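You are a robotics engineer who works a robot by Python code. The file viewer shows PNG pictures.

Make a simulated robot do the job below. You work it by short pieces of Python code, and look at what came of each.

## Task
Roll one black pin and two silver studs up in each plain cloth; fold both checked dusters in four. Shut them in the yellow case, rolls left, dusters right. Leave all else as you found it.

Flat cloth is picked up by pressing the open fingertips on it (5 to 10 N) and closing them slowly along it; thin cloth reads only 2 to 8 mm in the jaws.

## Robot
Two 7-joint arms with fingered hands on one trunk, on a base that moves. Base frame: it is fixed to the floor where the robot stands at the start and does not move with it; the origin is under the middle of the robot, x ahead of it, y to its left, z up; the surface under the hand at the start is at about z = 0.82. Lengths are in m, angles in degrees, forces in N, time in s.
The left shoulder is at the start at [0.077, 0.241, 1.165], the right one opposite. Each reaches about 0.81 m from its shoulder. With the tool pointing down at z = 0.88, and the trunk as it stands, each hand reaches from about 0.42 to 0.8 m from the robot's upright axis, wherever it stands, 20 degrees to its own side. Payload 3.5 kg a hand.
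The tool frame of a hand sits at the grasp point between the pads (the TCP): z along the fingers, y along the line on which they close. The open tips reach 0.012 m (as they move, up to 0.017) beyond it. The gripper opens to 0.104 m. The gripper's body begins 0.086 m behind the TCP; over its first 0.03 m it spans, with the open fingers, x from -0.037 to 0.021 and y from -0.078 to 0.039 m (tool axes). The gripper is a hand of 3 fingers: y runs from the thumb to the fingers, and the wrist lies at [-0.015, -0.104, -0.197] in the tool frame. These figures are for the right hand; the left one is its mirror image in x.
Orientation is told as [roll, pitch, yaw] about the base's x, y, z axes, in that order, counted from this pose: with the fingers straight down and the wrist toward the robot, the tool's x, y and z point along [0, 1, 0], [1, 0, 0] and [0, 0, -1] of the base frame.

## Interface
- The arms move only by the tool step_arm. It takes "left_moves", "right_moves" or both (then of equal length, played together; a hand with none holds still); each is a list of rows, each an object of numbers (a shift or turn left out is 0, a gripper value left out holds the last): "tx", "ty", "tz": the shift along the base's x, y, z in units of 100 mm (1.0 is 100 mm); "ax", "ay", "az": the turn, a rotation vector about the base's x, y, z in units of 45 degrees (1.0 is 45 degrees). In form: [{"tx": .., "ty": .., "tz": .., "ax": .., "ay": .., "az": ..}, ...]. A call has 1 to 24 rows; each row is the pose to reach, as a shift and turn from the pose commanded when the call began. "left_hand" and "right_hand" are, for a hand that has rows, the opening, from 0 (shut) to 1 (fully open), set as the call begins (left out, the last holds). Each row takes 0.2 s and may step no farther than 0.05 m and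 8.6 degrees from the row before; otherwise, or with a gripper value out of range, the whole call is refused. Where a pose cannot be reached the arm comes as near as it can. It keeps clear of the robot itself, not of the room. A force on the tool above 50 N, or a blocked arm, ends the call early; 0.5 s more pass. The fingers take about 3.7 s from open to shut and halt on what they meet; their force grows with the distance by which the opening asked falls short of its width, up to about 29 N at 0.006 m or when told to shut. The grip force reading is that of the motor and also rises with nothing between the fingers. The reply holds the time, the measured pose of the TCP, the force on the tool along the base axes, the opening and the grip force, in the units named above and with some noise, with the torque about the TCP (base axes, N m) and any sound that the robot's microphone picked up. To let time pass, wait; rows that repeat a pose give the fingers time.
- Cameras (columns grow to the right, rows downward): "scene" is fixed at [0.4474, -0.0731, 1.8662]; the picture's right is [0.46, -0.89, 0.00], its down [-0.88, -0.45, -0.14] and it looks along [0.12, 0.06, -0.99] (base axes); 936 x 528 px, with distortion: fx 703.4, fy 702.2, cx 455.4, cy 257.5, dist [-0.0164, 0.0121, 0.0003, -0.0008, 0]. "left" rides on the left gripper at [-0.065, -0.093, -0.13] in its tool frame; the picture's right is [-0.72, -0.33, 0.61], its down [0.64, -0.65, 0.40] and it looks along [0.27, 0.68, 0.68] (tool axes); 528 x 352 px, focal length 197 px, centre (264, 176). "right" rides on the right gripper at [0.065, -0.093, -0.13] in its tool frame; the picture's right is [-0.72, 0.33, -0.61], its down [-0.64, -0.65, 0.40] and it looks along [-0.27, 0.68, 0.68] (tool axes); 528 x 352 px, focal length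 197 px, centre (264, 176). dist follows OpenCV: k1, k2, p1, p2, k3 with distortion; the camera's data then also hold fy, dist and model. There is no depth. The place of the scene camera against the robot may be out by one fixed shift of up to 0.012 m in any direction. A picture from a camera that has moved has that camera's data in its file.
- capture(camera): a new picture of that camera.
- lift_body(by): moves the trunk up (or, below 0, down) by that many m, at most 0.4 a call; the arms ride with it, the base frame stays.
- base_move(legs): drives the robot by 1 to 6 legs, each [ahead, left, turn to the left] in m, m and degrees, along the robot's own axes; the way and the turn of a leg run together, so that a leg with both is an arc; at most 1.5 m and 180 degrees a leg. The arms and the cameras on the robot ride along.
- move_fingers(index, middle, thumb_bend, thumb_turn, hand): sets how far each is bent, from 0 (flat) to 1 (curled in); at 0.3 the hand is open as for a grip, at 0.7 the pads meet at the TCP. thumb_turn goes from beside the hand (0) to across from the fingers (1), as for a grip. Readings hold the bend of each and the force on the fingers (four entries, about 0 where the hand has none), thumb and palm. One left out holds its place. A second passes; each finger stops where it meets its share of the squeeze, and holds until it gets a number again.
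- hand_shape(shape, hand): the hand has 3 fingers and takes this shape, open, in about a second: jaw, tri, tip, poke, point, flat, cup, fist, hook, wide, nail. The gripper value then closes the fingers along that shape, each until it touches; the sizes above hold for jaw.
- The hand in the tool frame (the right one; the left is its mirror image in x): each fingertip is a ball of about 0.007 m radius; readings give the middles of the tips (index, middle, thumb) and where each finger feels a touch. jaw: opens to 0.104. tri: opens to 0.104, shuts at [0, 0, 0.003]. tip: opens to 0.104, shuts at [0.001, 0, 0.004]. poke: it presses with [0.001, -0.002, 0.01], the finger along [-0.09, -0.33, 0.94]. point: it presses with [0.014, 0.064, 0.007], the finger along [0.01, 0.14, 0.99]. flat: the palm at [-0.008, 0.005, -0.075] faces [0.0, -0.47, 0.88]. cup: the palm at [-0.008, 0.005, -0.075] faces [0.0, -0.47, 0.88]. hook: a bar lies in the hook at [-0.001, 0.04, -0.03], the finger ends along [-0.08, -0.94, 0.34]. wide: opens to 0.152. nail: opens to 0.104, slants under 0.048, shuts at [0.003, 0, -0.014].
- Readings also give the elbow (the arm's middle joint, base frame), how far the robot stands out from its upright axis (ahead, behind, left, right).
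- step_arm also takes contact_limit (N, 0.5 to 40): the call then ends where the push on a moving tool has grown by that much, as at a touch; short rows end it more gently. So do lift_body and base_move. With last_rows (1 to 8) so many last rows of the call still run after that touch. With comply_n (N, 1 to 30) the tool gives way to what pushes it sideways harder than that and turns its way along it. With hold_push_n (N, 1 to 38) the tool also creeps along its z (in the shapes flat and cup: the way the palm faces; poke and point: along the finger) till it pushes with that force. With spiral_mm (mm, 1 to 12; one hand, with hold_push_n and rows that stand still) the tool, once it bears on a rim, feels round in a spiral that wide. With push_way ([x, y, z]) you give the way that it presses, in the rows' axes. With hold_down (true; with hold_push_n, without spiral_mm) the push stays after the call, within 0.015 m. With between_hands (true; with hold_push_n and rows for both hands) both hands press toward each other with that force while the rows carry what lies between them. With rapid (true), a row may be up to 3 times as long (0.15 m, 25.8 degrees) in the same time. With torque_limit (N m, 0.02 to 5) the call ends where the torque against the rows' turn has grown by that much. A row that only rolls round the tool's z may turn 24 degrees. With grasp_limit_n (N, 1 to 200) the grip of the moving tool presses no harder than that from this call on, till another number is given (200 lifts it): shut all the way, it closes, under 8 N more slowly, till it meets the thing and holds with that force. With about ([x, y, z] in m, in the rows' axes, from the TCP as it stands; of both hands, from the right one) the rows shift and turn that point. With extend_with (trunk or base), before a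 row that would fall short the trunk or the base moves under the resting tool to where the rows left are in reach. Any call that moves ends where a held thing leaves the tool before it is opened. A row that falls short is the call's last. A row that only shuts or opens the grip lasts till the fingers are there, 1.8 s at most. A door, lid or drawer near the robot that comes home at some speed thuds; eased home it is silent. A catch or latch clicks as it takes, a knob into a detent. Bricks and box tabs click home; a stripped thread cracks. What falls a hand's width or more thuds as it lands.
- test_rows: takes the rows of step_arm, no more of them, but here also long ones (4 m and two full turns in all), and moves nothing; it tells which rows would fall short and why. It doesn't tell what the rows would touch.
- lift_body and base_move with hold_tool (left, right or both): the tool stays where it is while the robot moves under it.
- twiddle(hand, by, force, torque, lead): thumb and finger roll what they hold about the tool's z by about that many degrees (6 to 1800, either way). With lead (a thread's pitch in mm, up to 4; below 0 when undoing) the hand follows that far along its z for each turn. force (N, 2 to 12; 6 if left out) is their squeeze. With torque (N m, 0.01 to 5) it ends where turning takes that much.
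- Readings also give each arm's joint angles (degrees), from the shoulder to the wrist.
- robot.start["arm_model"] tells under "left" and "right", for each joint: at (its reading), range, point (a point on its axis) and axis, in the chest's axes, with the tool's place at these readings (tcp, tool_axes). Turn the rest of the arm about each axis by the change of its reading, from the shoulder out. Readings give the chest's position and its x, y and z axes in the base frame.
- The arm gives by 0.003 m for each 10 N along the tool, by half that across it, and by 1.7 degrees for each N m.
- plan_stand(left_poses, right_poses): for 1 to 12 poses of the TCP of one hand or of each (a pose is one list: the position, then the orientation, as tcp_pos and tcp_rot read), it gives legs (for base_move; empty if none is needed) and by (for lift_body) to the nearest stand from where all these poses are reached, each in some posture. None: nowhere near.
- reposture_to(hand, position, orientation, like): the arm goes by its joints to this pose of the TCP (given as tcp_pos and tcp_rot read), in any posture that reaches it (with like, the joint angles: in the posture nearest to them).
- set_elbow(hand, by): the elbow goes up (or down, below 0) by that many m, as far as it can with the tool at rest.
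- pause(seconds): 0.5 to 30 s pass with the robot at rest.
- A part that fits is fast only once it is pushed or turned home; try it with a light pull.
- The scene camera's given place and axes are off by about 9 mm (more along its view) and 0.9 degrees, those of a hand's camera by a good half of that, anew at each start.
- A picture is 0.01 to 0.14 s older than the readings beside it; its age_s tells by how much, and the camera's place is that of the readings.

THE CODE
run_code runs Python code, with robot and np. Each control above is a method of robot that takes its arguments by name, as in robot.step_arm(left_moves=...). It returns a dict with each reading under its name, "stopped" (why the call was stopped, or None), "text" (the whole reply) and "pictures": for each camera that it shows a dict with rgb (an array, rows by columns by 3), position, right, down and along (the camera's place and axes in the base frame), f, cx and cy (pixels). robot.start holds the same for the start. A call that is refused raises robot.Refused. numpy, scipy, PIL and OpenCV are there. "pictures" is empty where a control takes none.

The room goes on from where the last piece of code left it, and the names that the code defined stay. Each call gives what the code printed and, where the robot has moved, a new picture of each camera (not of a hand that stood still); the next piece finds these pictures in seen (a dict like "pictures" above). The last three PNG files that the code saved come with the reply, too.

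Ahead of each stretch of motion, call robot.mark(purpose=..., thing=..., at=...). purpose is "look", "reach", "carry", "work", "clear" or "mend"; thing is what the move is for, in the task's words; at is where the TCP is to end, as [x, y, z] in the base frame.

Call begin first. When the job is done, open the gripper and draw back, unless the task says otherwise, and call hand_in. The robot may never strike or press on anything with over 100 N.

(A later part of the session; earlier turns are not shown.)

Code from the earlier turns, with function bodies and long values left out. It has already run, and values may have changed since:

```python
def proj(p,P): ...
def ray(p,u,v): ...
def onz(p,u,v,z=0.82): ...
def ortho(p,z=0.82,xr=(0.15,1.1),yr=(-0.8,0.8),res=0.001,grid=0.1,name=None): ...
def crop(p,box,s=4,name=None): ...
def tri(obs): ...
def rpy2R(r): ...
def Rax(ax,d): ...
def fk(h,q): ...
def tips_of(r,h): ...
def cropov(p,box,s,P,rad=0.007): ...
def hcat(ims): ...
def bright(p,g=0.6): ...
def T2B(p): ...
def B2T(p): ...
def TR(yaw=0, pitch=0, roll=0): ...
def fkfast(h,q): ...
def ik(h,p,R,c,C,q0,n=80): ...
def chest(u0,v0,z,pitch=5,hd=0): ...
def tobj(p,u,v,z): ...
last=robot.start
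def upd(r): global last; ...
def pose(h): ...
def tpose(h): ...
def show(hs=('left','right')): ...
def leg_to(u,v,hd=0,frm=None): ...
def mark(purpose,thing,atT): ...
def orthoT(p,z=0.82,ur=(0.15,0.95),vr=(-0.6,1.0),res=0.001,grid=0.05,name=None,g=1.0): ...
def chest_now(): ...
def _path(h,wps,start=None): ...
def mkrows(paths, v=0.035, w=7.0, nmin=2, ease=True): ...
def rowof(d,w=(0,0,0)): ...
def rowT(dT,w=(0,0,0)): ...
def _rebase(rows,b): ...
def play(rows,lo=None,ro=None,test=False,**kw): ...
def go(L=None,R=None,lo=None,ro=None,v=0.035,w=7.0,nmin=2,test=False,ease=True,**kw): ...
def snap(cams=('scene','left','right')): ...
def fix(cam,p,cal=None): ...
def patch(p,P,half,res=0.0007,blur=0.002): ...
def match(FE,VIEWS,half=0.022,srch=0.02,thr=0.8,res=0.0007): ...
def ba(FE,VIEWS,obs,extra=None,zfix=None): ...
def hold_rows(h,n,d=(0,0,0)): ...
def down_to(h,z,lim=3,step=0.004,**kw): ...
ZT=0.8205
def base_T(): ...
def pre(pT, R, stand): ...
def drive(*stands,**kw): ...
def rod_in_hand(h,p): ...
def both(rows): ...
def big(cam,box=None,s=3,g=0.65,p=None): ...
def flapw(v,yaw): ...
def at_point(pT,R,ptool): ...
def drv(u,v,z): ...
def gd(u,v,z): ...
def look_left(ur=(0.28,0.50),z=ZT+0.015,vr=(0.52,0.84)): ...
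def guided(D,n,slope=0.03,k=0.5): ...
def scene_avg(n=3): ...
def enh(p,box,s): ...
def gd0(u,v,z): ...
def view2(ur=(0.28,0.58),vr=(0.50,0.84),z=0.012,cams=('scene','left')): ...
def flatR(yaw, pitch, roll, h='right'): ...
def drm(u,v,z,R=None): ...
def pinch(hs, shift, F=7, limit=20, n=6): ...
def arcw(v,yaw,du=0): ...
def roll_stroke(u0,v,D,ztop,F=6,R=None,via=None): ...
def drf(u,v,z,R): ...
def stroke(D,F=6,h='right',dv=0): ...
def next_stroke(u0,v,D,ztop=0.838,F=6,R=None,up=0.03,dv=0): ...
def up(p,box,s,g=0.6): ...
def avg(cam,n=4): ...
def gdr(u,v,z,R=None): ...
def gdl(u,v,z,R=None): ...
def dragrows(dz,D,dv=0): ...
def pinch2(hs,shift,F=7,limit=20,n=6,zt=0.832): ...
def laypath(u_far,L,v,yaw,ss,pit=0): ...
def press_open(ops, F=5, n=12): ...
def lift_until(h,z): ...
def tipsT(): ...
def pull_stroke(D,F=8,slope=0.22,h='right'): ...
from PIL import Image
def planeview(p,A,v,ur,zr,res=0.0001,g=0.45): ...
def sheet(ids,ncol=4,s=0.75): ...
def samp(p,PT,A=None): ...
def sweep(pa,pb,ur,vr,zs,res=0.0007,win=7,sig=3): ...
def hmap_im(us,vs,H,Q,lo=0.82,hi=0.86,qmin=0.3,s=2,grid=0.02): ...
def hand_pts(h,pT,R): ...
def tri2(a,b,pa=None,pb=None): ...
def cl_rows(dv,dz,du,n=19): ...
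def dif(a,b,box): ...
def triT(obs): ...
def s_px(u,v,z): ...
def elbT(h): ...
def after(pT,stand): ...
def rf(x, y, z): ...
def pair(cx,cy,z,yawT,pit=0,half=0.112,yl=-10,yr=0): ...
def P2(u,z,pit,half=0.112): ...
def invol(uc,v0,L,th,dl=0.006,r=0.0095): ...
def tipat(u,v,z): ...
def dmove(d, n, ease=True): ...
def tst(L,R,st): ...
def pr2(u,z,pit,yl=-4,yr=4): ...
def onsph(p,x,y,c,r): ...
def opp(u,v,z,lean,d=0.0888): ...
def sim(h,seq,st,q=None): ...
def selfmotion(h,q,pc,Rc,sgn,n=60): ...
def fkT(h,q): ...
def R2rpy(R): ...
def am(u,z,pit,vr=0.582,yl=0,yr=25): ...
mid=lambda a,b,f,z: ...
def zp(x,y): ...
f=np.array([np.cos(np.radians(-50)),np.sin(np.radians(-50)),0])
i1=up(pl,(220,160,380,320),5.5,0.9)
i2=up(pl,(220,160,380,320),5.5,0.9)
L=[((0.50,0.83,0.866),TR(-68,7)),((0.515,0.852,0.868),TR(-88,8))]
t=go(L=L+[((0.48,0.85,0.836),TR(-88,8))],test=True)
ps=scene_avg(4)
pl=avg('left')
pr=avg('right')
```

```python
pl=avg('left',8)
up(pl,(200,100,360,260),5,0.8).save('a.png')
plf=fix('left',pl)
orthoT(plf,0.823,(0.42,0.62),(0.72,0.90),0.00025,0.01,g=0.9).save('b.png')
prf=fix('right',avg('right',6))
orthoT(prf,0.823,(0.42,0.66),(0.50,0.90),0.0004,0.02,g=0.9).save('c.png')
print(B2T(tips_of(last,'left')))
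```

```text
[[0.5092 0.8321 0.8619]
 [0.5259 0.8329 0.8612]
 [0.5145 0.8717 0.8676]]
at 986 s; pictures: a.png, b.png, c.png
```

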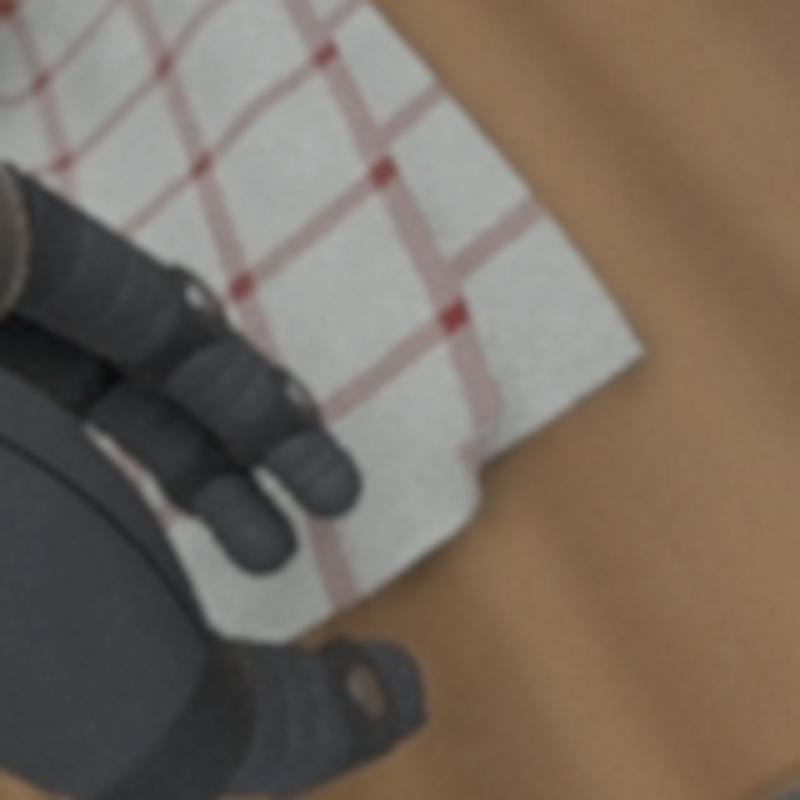

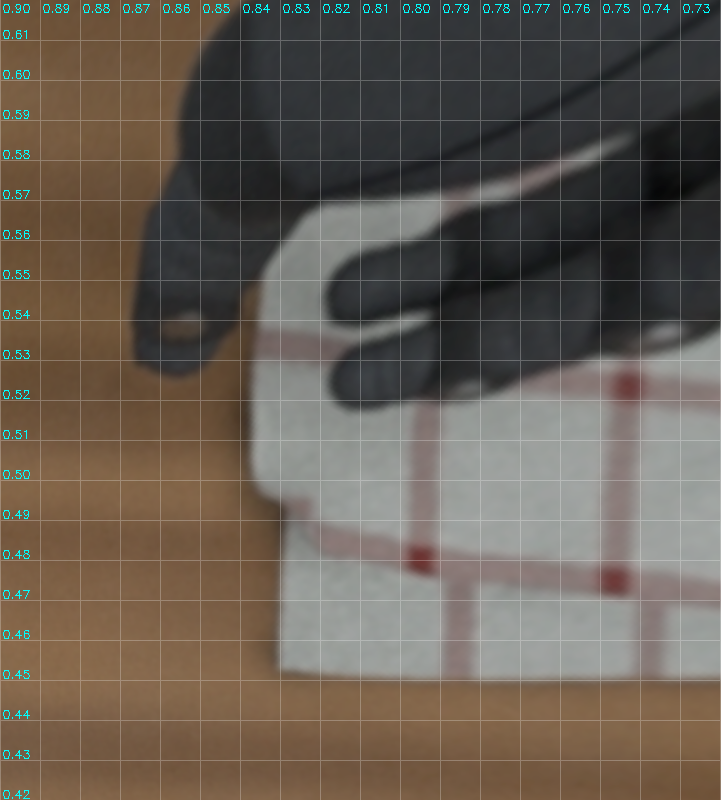

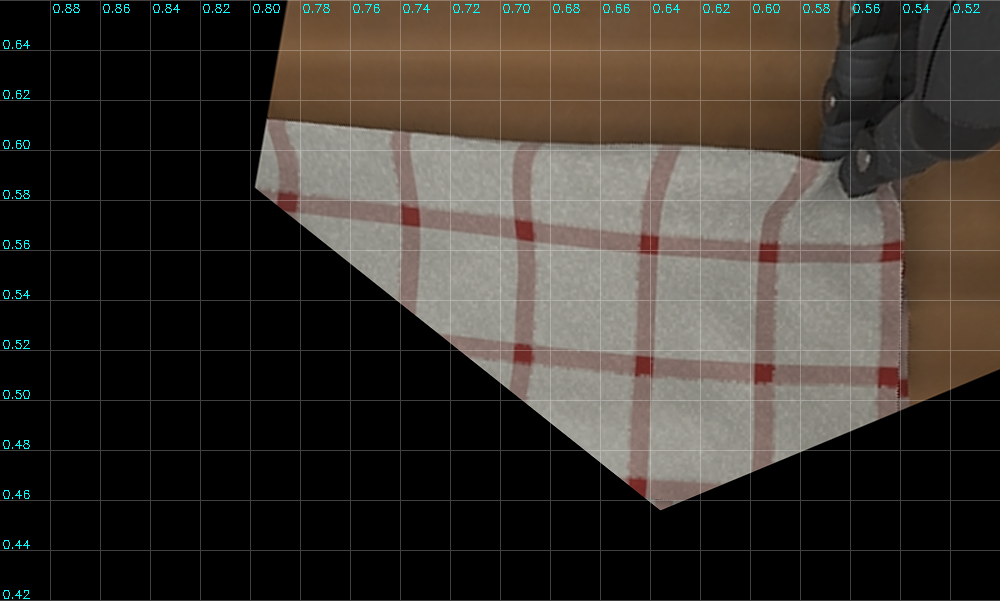

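```python
mark('work','grey checked duster (slide its top corner onto the lower one)',(0.513,0.855,0.835))
play(dmove({'left':(-0.001,0.0035,-0.026)},4)); show(['left']); tipsT()
pl=avg('left',6); up(pl,(220,130,360,270),5,0.8).save('a.png')
orthoT(fix('left',pl),0.823,(0.42,0.62),(0.72,0.90),0.00025,0.01,g=0.9).save('b.png')
```

```text
left T [0.5134 0.8557 0.8422] ypr [-88.1   7.6  -0.1] F [ 1.1 -1.6  0.5] open 0.0239 grip 0.0 q [ 84  29 -85  59 107 -67 -65]
t 987.7 base [-0.0678  0.6894] 0.1 stopped None
left [[0.5082, 0.8367, 0.8361], [0.5135, 0.8763, 0.8418]] [0.1, 0.0, 0.0, 0.0, 0.0, 0.0]
right [[0.5928, 0.5705, 0.8363], [0.5819, 0.5647, 0.8396]] [0.0, 0.0, 0.1, 0.1, 0.0, 0.0]
at 988 s; pictures: scene, left, a.png, b.png
```

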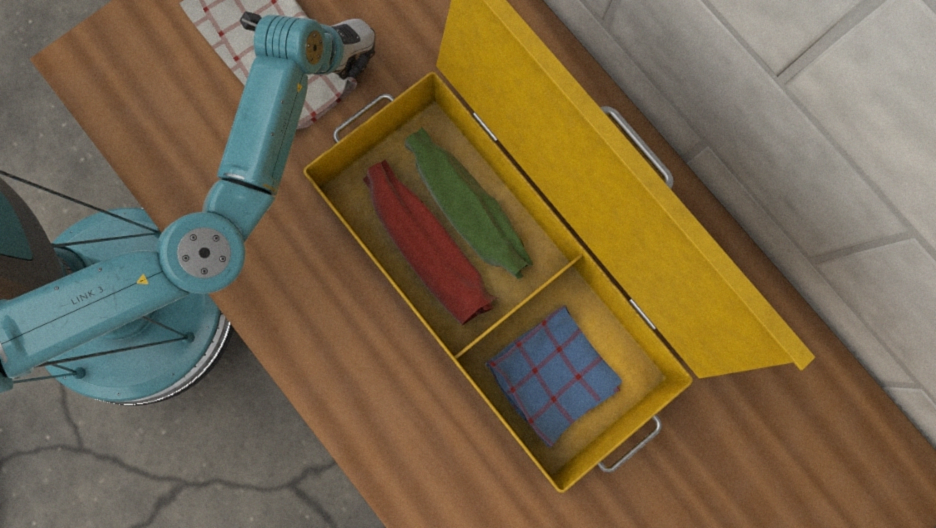

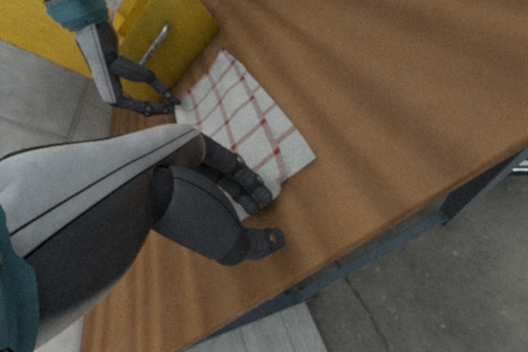

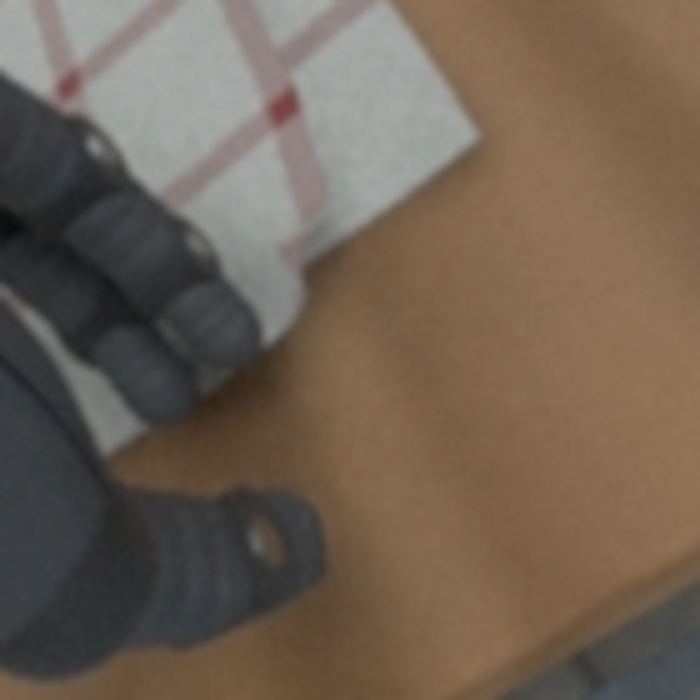

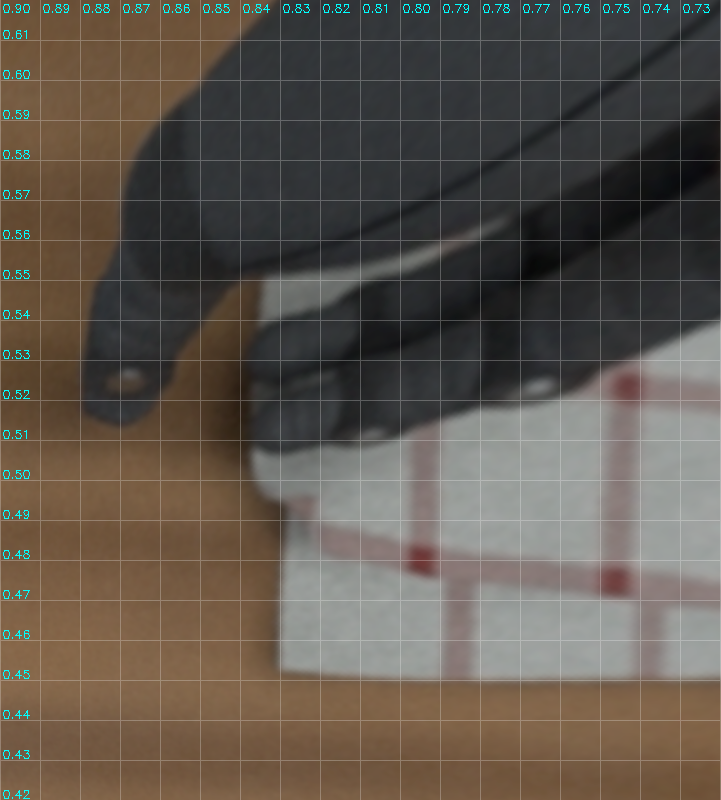

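```python
rows=[rowT((0,0,-0.004)),rowT((0,0,-0.007)),rowT((0,0,-0.008)),rowT((0,0,-0.008)),rowT((0,0,-0.008))]+[rowT((-0.012*f,0.002*f,-0.008)) for f in (0.2,0.5,0.8,1)]
play({'left':rows},hold_push_n=3); show(['left']); tipsT()
pl=avg('left',6); up(pl,(200,110,360,270),5,0.8).save('a.png')
orthoT(fix('left',pl),0.823,(0.42,0.62),(0.66,0.90),0.00025,0.01,g=0.9).save('b.png')
```

```text
left T [0.5016 0.8573 0.8343] ypr [-88.    7.6   0. ] F [ 1.2 -1.8  3.6] open 0.0243 grip 0.1 q [ 83  31 -86  64 106 -65 -63]
t 989.8 base [-0.0678  0.6894] 0.1 stopped None
left [[0.4966, 0.8397, 0.8286], [0.5016, 0.8779, 0.8339]] [1.8, 0.0, 0.1, 0.0, 0.0, 0.0]
right [[0.5927, 0.5705, 0.8363], [0.5818, 0.5647, 0.8396]] [0.0, 0.1, 0.0, 0.0, 0.1, 0.0]
at 990 s; pictures: scene, left, a.png, b.png
```

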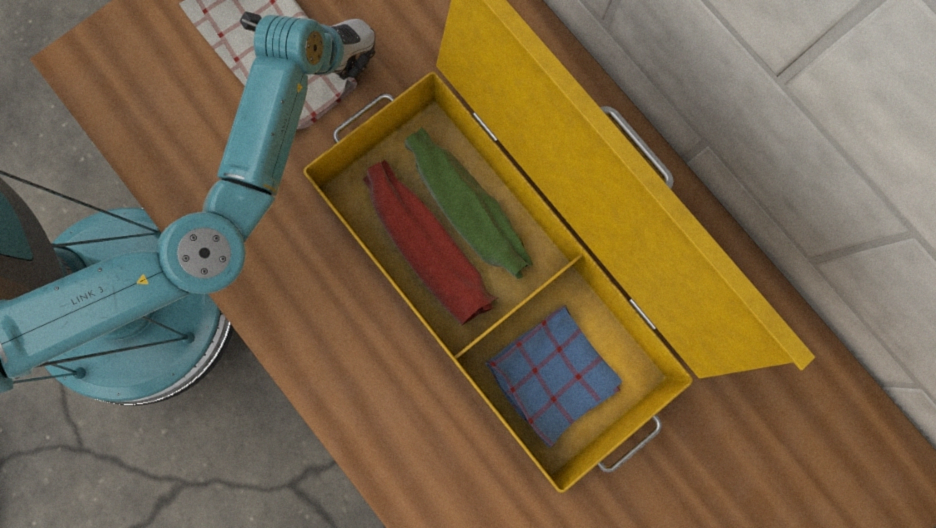

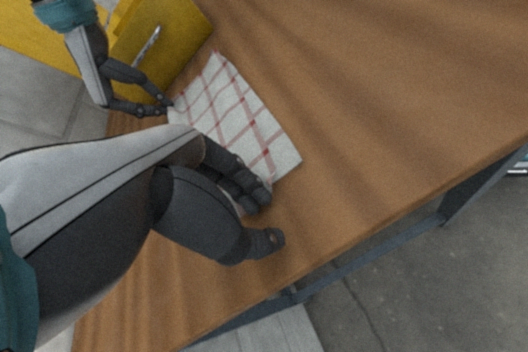

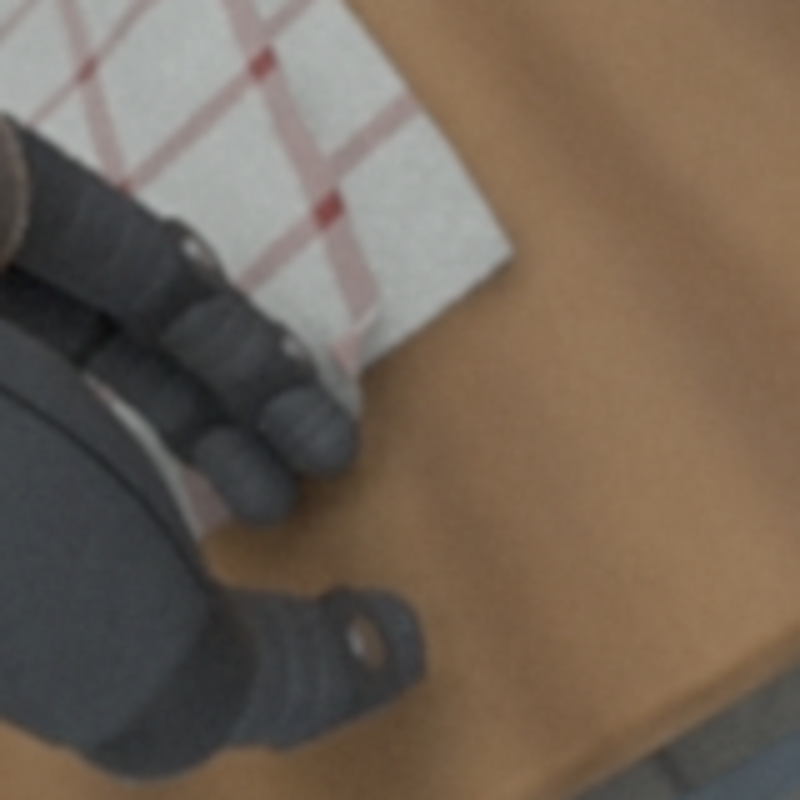

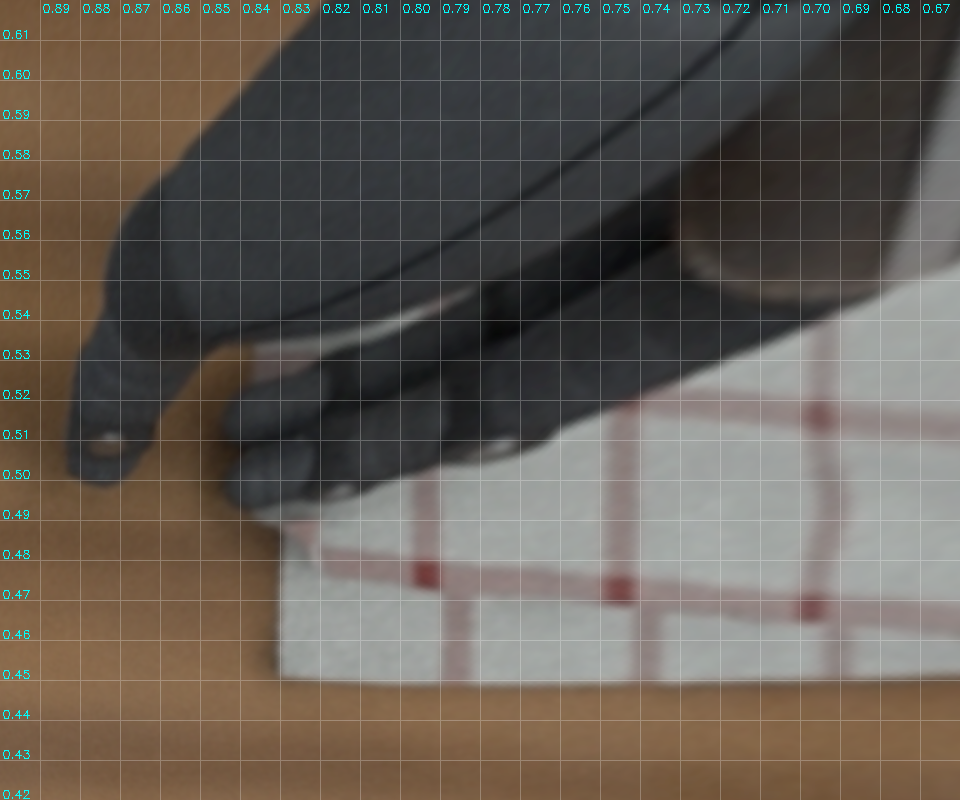

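```python
rows=[rowT((-0.014*f,-0.003*min(1,2*f),0)) for f in (0.15,0.35,0.6,0.85,1)]
play({'left':rows},hold_push_n=3.5); show(['left']); tipsT()
pl=avg('left',6); up(pl,(200,110,360,270),5,0.8).save('a.png')
orthoT(fix('left',pl),0.823,(0.42,0.62),(0.66,0.90),0.00025,0.01,g=0.9).save('b.png')
```

```text
left T [0.4873 0.8539 0.8343] ypr [-88.1   7.5   0. ] F [ 1.9 -0.3  2.8] open 0.0247 grip 0.0 q [ 83  33 -86  70 104 -64 -59]
t 991.4 base [-0.0678  0.6894] 0.1 stopped None
left [[0.4821, 0.8353, 0.8279], [0.4873, 0.8744, 0.8339]] [2.1, 0.0, 0.0, 0.0, 0.1, 0.0]
right [[0.5928, 0.5705, 0.8361], [0.5819, 0.5647, 0.8394]] [0.0, 0.0, 0.0, 0.0, 0.0, 0.0]
at 991 s; pictures: scene, left, a.png, b.png
```

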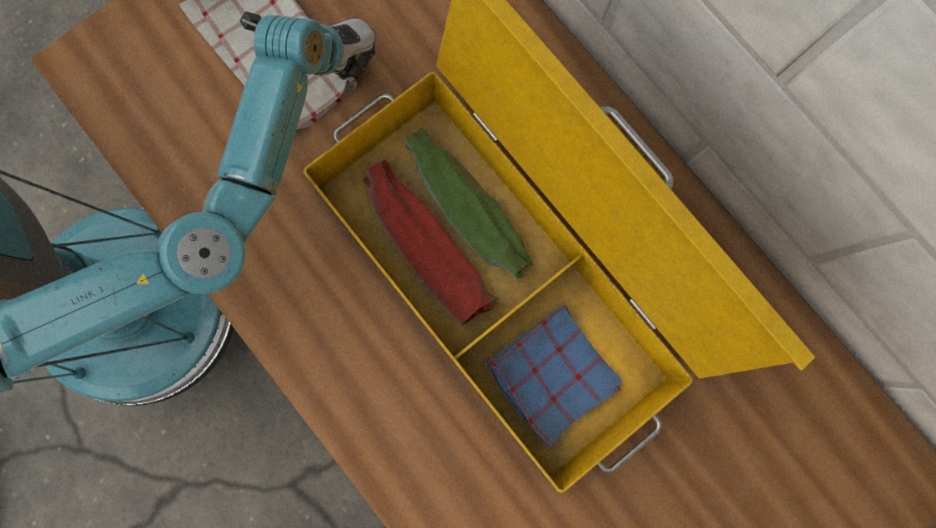

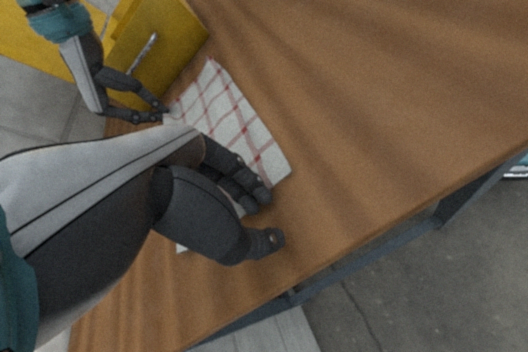

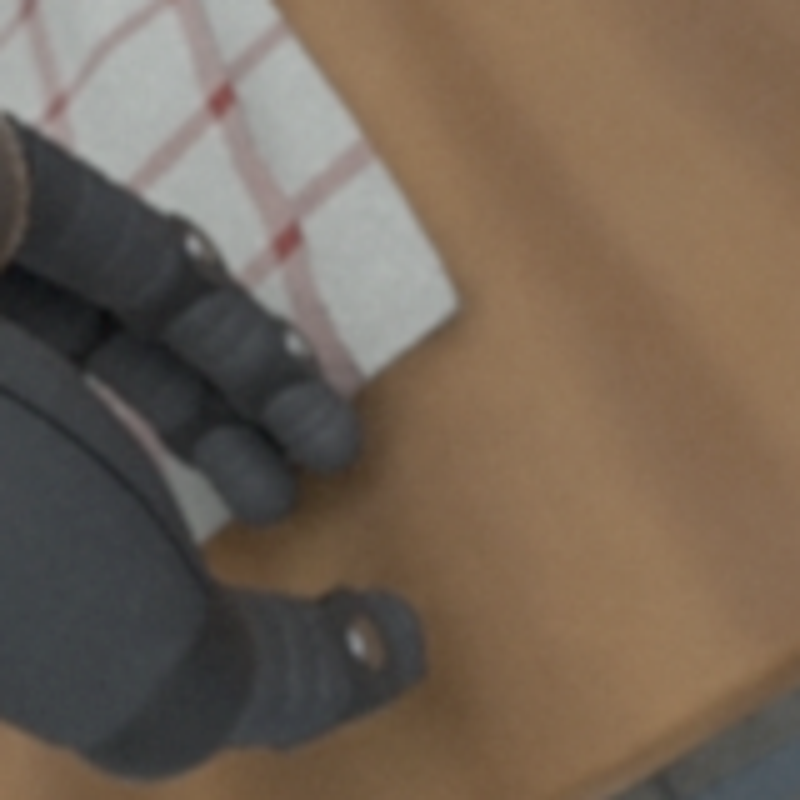

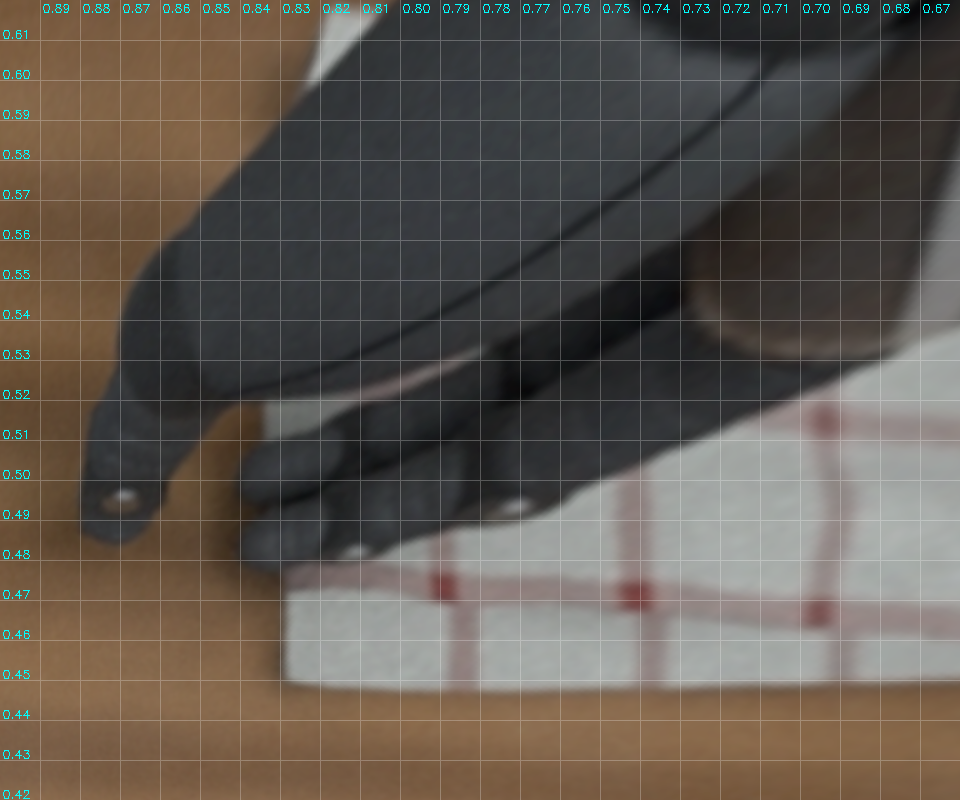

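```python
ST=(0.02,0.675,0)
Lp,Rp=opp(0.490,0.688,0.895,0,0.088)
Lw=[((0.487,0.854,0.865),TR(-88,7)), pre((0.53,0.78,0.90),TR(-90,3),ST), pre(*Lp,ST)]
Rw=[((0.592,0.565,0.885),TR(6,8)), pre((0.63,0.60,0.905),TR(45,3),ST), pre(*Rp,ST)]
go(L=Lw,R=Rw,test=True)
print(last.keys())
```

```text
15 rows: every row is in reach
left fingertips at the last pose, as now bent (base frame): [[0.638, 0.467, 0.89], [0.654, 0.461, 0.89], [0.659, 0.501, 0.891]]
right fingertips at the last pose, as now bent (base frame): [[0.727, 0.452, 0.891], [0.742, 0.445, 0.892], [0.728, 0.439, 0.892]]
dict_keys(['stopped', 'text', 'clock', 'left_tcp_pos', 'left_tcp_rot', 'left_contact_force', 'left_wrist_torque', 'left_opening', 'left_grip_force', 'left_shape', 'left_bend', 'left_finger forces', 'left_fingertips', 'left_touch', 'left_joint angles', 'left_elbow', 'right_tcp_pos', 'right_tcp_rot', 'right_contact_force', 'right_wrist_torque', 'right_opening', 'right_grip_force', 'right_shape', 'right_bend', 'right_finger forces', 'right_fingertips', 'right_joint angles', 'right_elbow', "left joints allow a turn about the tool's z of", 'trunk travel left (down, up)', 'robot x, y, heading', 'stands out', 'chest position', 'chest axes', 'pictures'])
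at 991 s; pictures: scene
```

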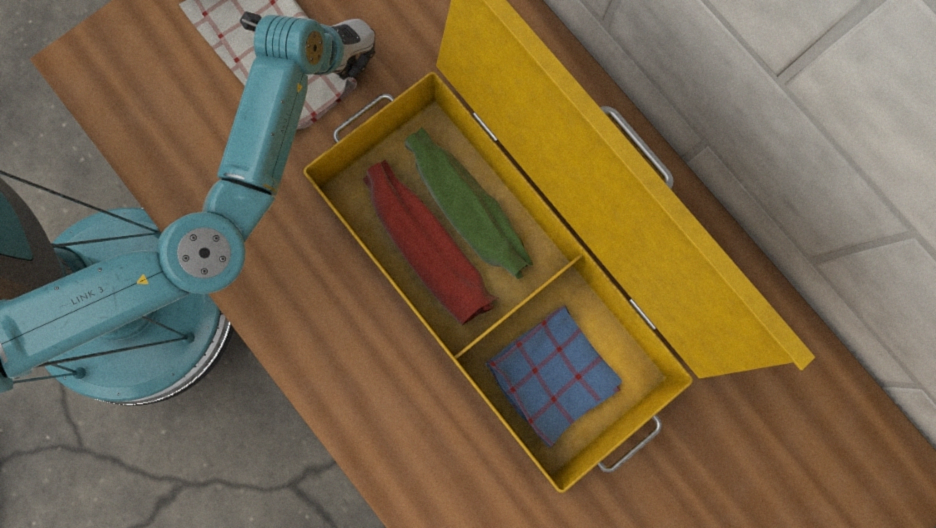

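```python
mark('clear','grey checked duster',(0.592,0.565,0.87))
rl=[rowT((0,0,z)) for z in (0.002,0.005,0.009,0.013,0.017,0.021,0.026,0.031)]
rr=[rowT((0,0,z)) for z in (0,0,0,0.001,0.003,0.007,0.015,0.028)]
play({'left':rl,'right':rr},ro=0.034); show(); tipsT()
pl=avg('left',4); pr=avg('right',4)
hcat([up(pl,(100,0,400,300),2.5,0.8),up(pr,(0,0,400,352),2.2,0.8)]).save('a.png')
```

```text
left T [0.4875 0.8543 0.8644] ypr [-88.1   7.6  -0.1] F [ 0.7 -1.   0.6] open 0.0246 grip 0.1 q [ 85  35 -85  72 104 -66 -57]
right T [0.5914 0.5652 0.8692] ypr [ 4.2 10.   0.2] F [-0.4  0.  -1. ] open 0.0353 grip 0.1 q [ 78  16 -66  58  49 -72  36]
t 993.3 base [-0.0678  0.6894] 0.1 stopped None
left [[0.4823, 0.8357, 0.858], [0.4875, 0.8749, 0.864]] [0.1, 0.1, 0.0, 0.0, 0.1, 0.0]
right [[0.6137, 0.5726, 0.8611], [0.5668, 0.563, 0.8713]] [0.1, 0.1, 0.1, 0.0, 0.1, 0.1]
at 993 s; pictures: scene, right, left, a.png
```

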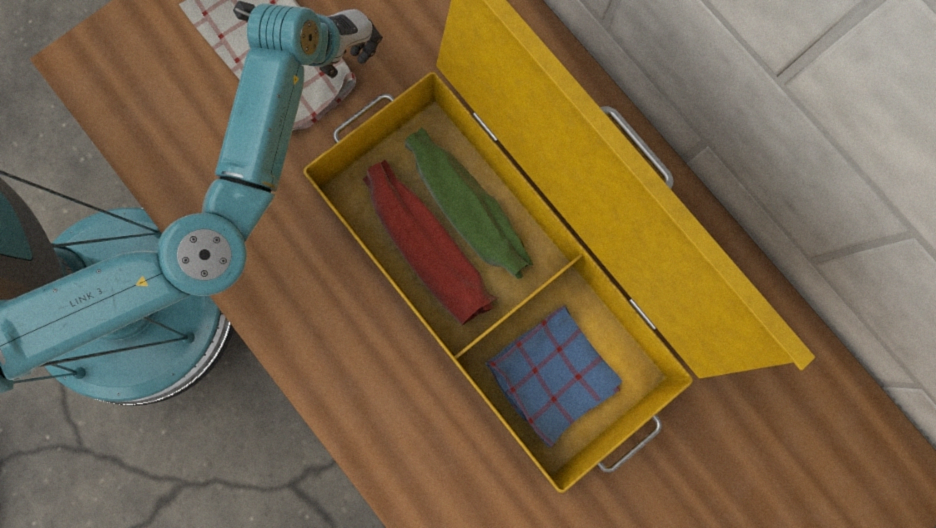

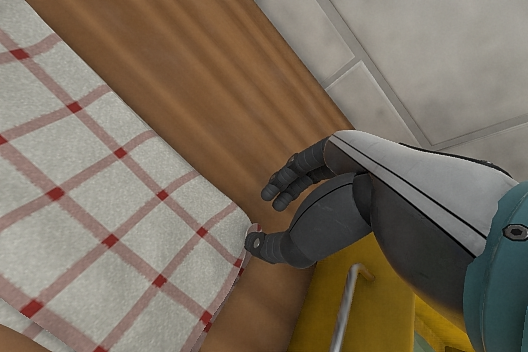

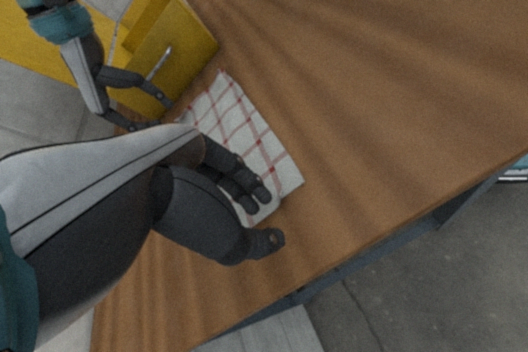

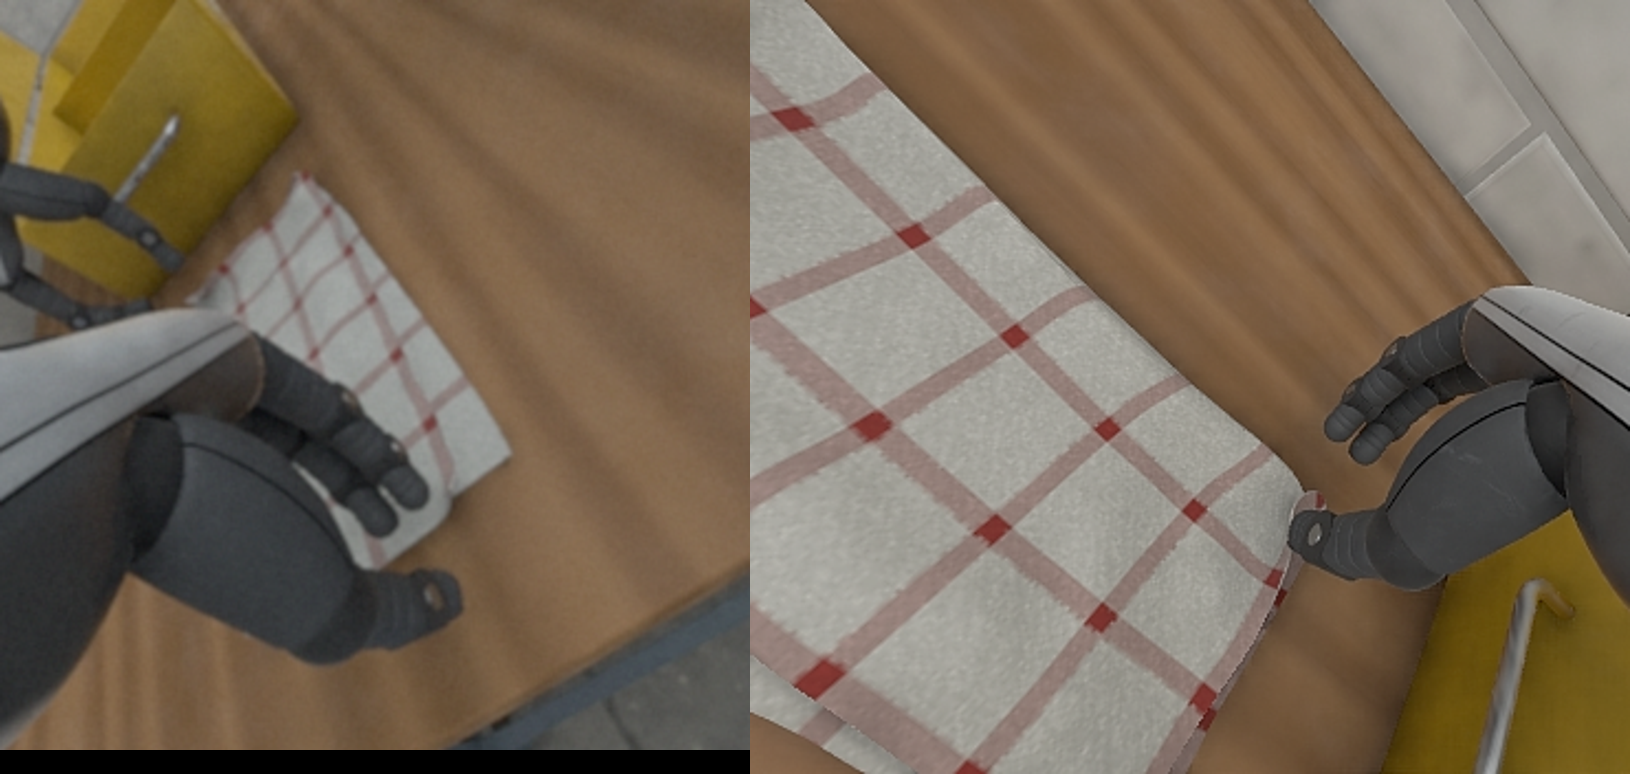

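```python
pl=avg('left',8); pr=avg('right',6); ps=scene_avg(4)
hcat([up(pl,(220,130,340,250),6,0.8),orthoT(fix('left',pl),0.823,(0.42,0.60),(0.72,0.88),0.00025,0.01,g=0.9)]).save('a.png')
orthoT(fix('right',pr),0.824,(0.42,0.66),(0.50,0.90),0.0004,0.02,g=0.9).save('b.png')
orthoT(ps,0.823,(0.40,0.66),(0.48,0.88),0.0004,0.02,g=0.7).save('c.png')
```

```text
at 993 s; pictures: a.png, b.png, c.png
```

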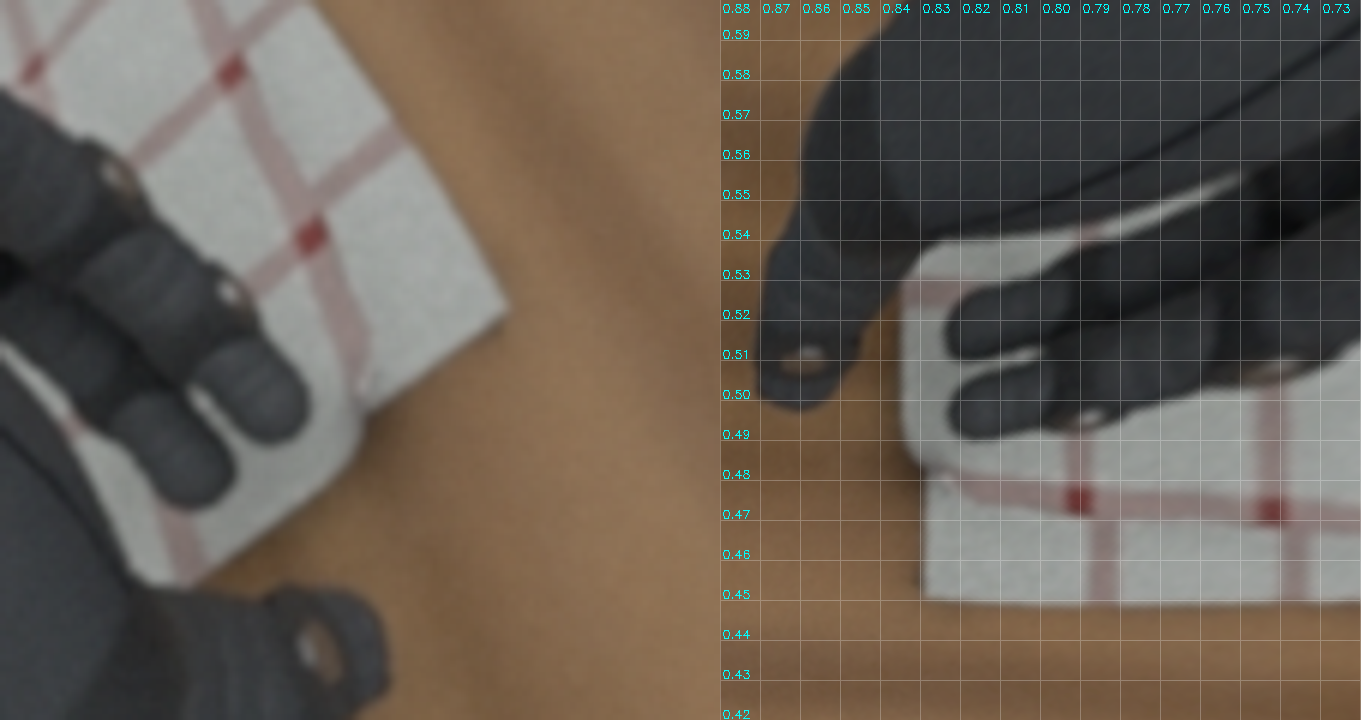

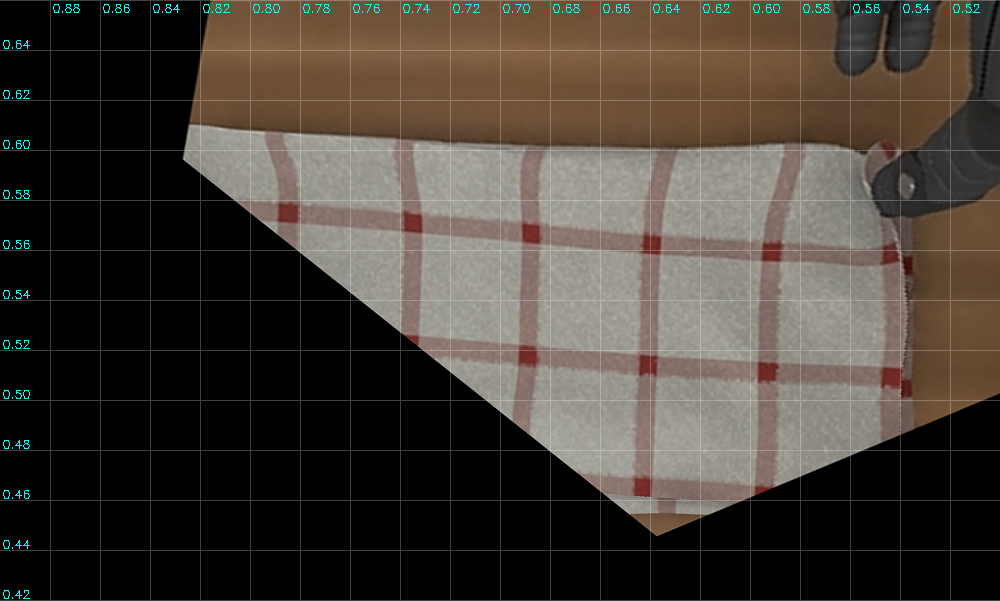

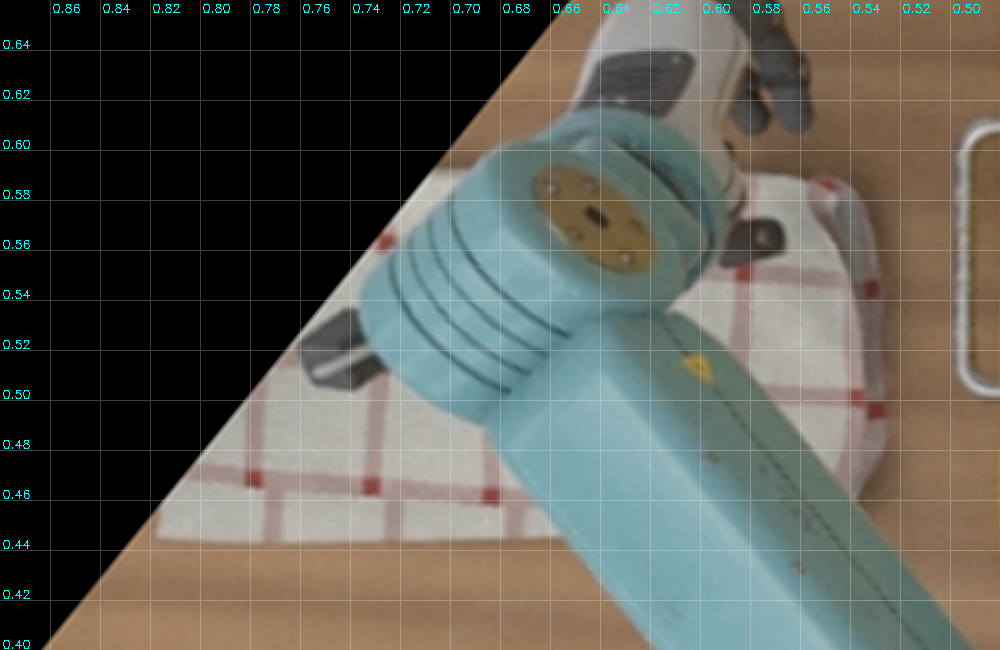

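```python
Lp,Rp=opp(0.490,0.686,0.895,0,0.085)
mark('reach','grey checked duster (middle line, for the second fold)',(0.490,0.686,0.842))
Lw=[pre((0.54,0.78,0.895),TR(-90,3),ST), pre(*Lp,ST)]
Rw=[pre((0.64,0.59,0.90),TR(42,4),ST), pre(*Rp,ST)]
t=go(L=Lw,R=Rw,test=True)
if 'every row is in reach' in t:
    go(L=Lw,R=Rw,lo=0.046,ro=0.046); show(); print(elbT('left'),elbT('right'))
    drive(ST); show()
pl=avg('left',6); pr=avg('right',6)
orthoT(fix('left',pl),0.824,(0.42,0.66),(0.50,0.88),0.0004,0.02,g=0.9).save('a.png')
orthoT(fix('right',pr),0.824,(0.42,0.66),(0.50,0.88),0.0004,0.02,g=0.9).save('b.png')
```

```text
14 rows: every row is in reach
left fingertips at the last pose, as now bent (base frame): [[0.637, 0.465, 0.891], [0.652, 0.458, 0.891], [0.658, 0.499, 0.892]]
right fingertips at the last pose, as now bent (base frame): [[0.732, 0.47, 0.89], [0.748, 0.463, 0.89], [0.718, 0.423, 0.891]]
left T [0.4022 0.701  0.8948] ypr [-89.8   0.2   0.2] F [ 0.8 -1.   1.6] open 0.0452 grip 0.0 q [ 87  28 -88  95  96 -54 -29]
right T [0.4875 0.7009 0.8951] ypr [90.1  0.3 -0.1] F [-0.2 -0.1 -0.5] open 0.0454 grip 0.1 q [ 76  11 -63  64  86 -73 -47]
t 996.6 base [-0.0678  0.6894] 0.1 stopped None
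[0.28  1.049 1.111] [0.289 0.419 1.064]
left T [0.4895 0.6856 0.895 ] ypr [-89.7   0.1   0.2] F [ 0.5 -0.7  1. ] open 0.0452 grip 0.1 q [ 87  28 -88  95  96 -54 -29]
right T [0.5745 0.6858 0.895 ] ypr [90.   0.3 -0.1] F [-0.5 -0.1 -0.7] open 0.0454 grip 0.1 q [ 76  11 -63  64  86 -73 -47]
t 998.2 base [0.0216 0.6713] -0.1 stopped None
at 998 s; pictures: scene, right, left, a.png, b.png
```

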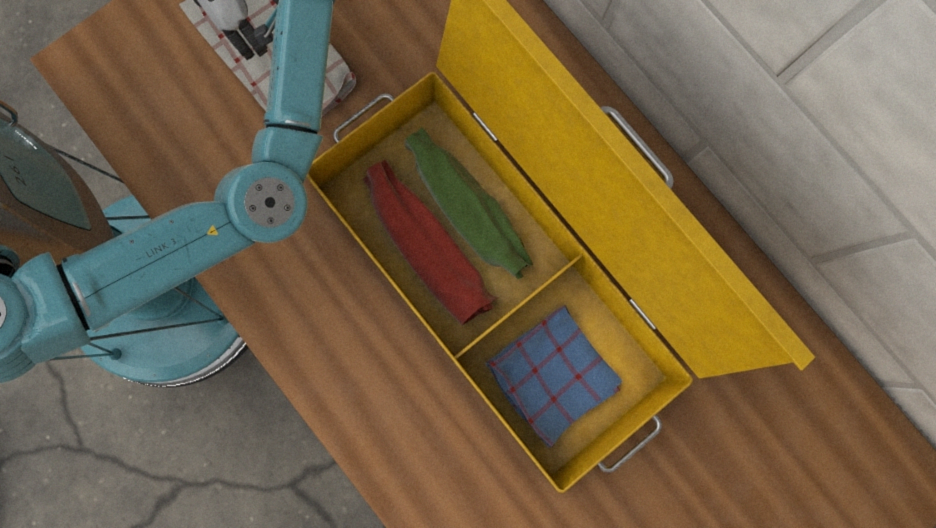

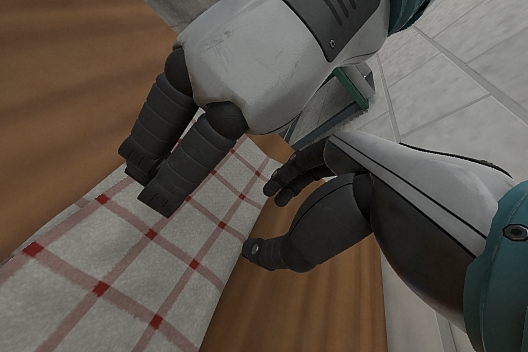

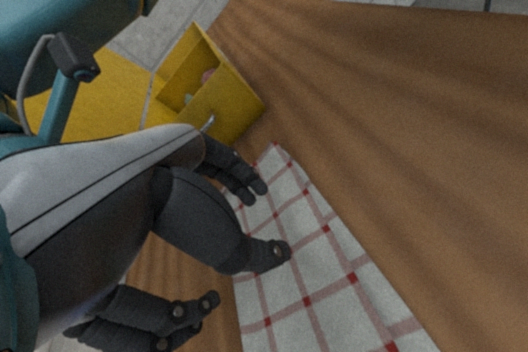

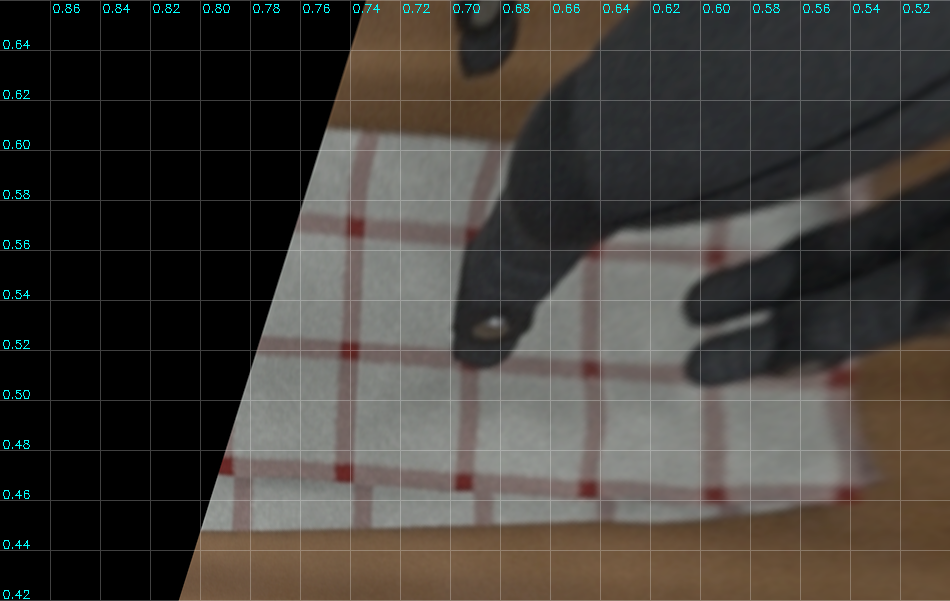

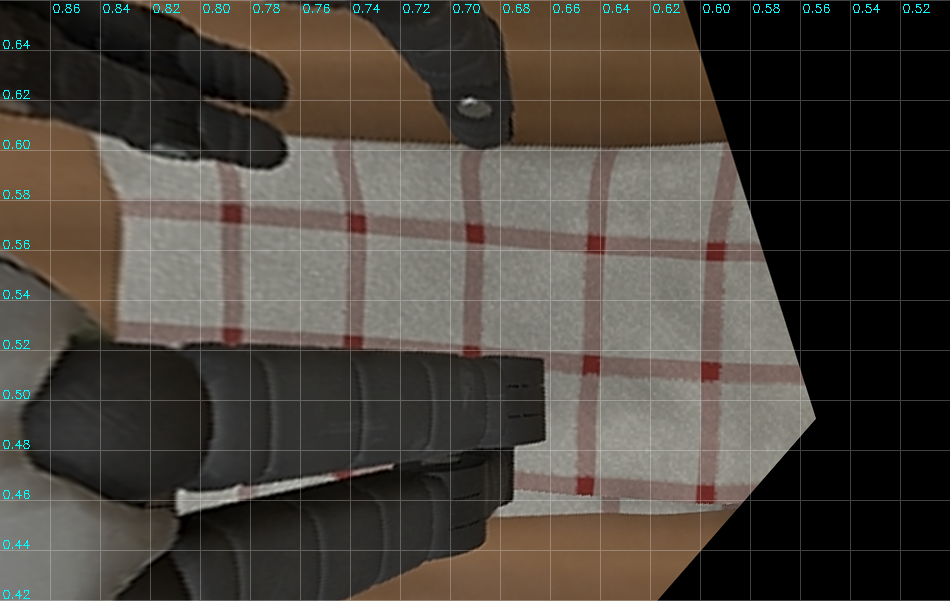

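```python
Lp,Rp=opp(0.4905,0.686,0.842,0,0.083)
t=go(L=[Lp],R=[Rp],test=True)
if 'every row is in reach' in t:
    go(L=[Lp],R=[Rp],v=0.025)
    mark('work','grey checked duster (pinch up the middle line)',(0.4905,0.686,0.833))
    pinch2(['left','right'],{'left':(0,0,0),'right':(0,0,0)},F=9,limit=25,zt=0.833); tipsT()
pl=avg('left',4); pr=avg('right',4)
hcat([up(pl,(100,50,450,352),2.3,0.8),up(pr,(0,50,400,352),2.3,0.8)]).save('a.png')
```

```text
4 rows: every row is in reach
left fingertips at the last pose, as now bent (base frame): [[0.707, 0.406, 0.838], [0.723, 0.399, 0.838], [0.737, 0.46, 0.839]]
right fingertips at the last pose, as now bent (base frame): [[0.808, 0.428, 0.838], [0.823, 0.421, 0.837], [0.789, 0.369, 0.838]]
left T [0.4905 0.6853 0.8333] ypr [-90.2  -0.2   0.3] F [ 0.6  1.8 11.3] open 0.0436 grip 0.1 q [ 80  27 -89  90  93 -50 -35]
right T [0.5746 0.6869 0.8331] ypr [89.9 -0.1 -0.4] F [-0.9 -1.  10.7] open 0.0437 grip 0.0 q [ 71   9 -63  58  84 -68 -54]
t 1001.6 base [0.022  0.6712] -0.1 stopped None
left T [0.4915 0.684  0.8335] ypr [-90.2  -0.2   0.4] F [ 2.7 -2.7  9.1] open 0.0 grip 24.9 q [ 80  27 -89  90  93 -50 -35]
right T [0.5741 0.6871 0.8331] ypr [89.9 -0.4 -0.1] F [-1.2  0.5  8.1] open 0.0 grip 25.2 q [ 71   9 -63  58  84 -68 -54]
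t 1005.8 base [0.022  0.6712] -0.1 stopped None
left [[0.4847, 0.6805, 0.8295], [0.4934, 0.6929, 0.8304]] [0.0, 0.0, 0.0, 0.0, 0.1, 0.0]
right [[0.5672, 0.6887, 0.8298], [0.5736, 0.6733, 0.8297]] [0.1, 0.0, 0.0, 0.1, 0.0, 0.0]
at 1006 s; pictures: scene, right, left, a.png
```

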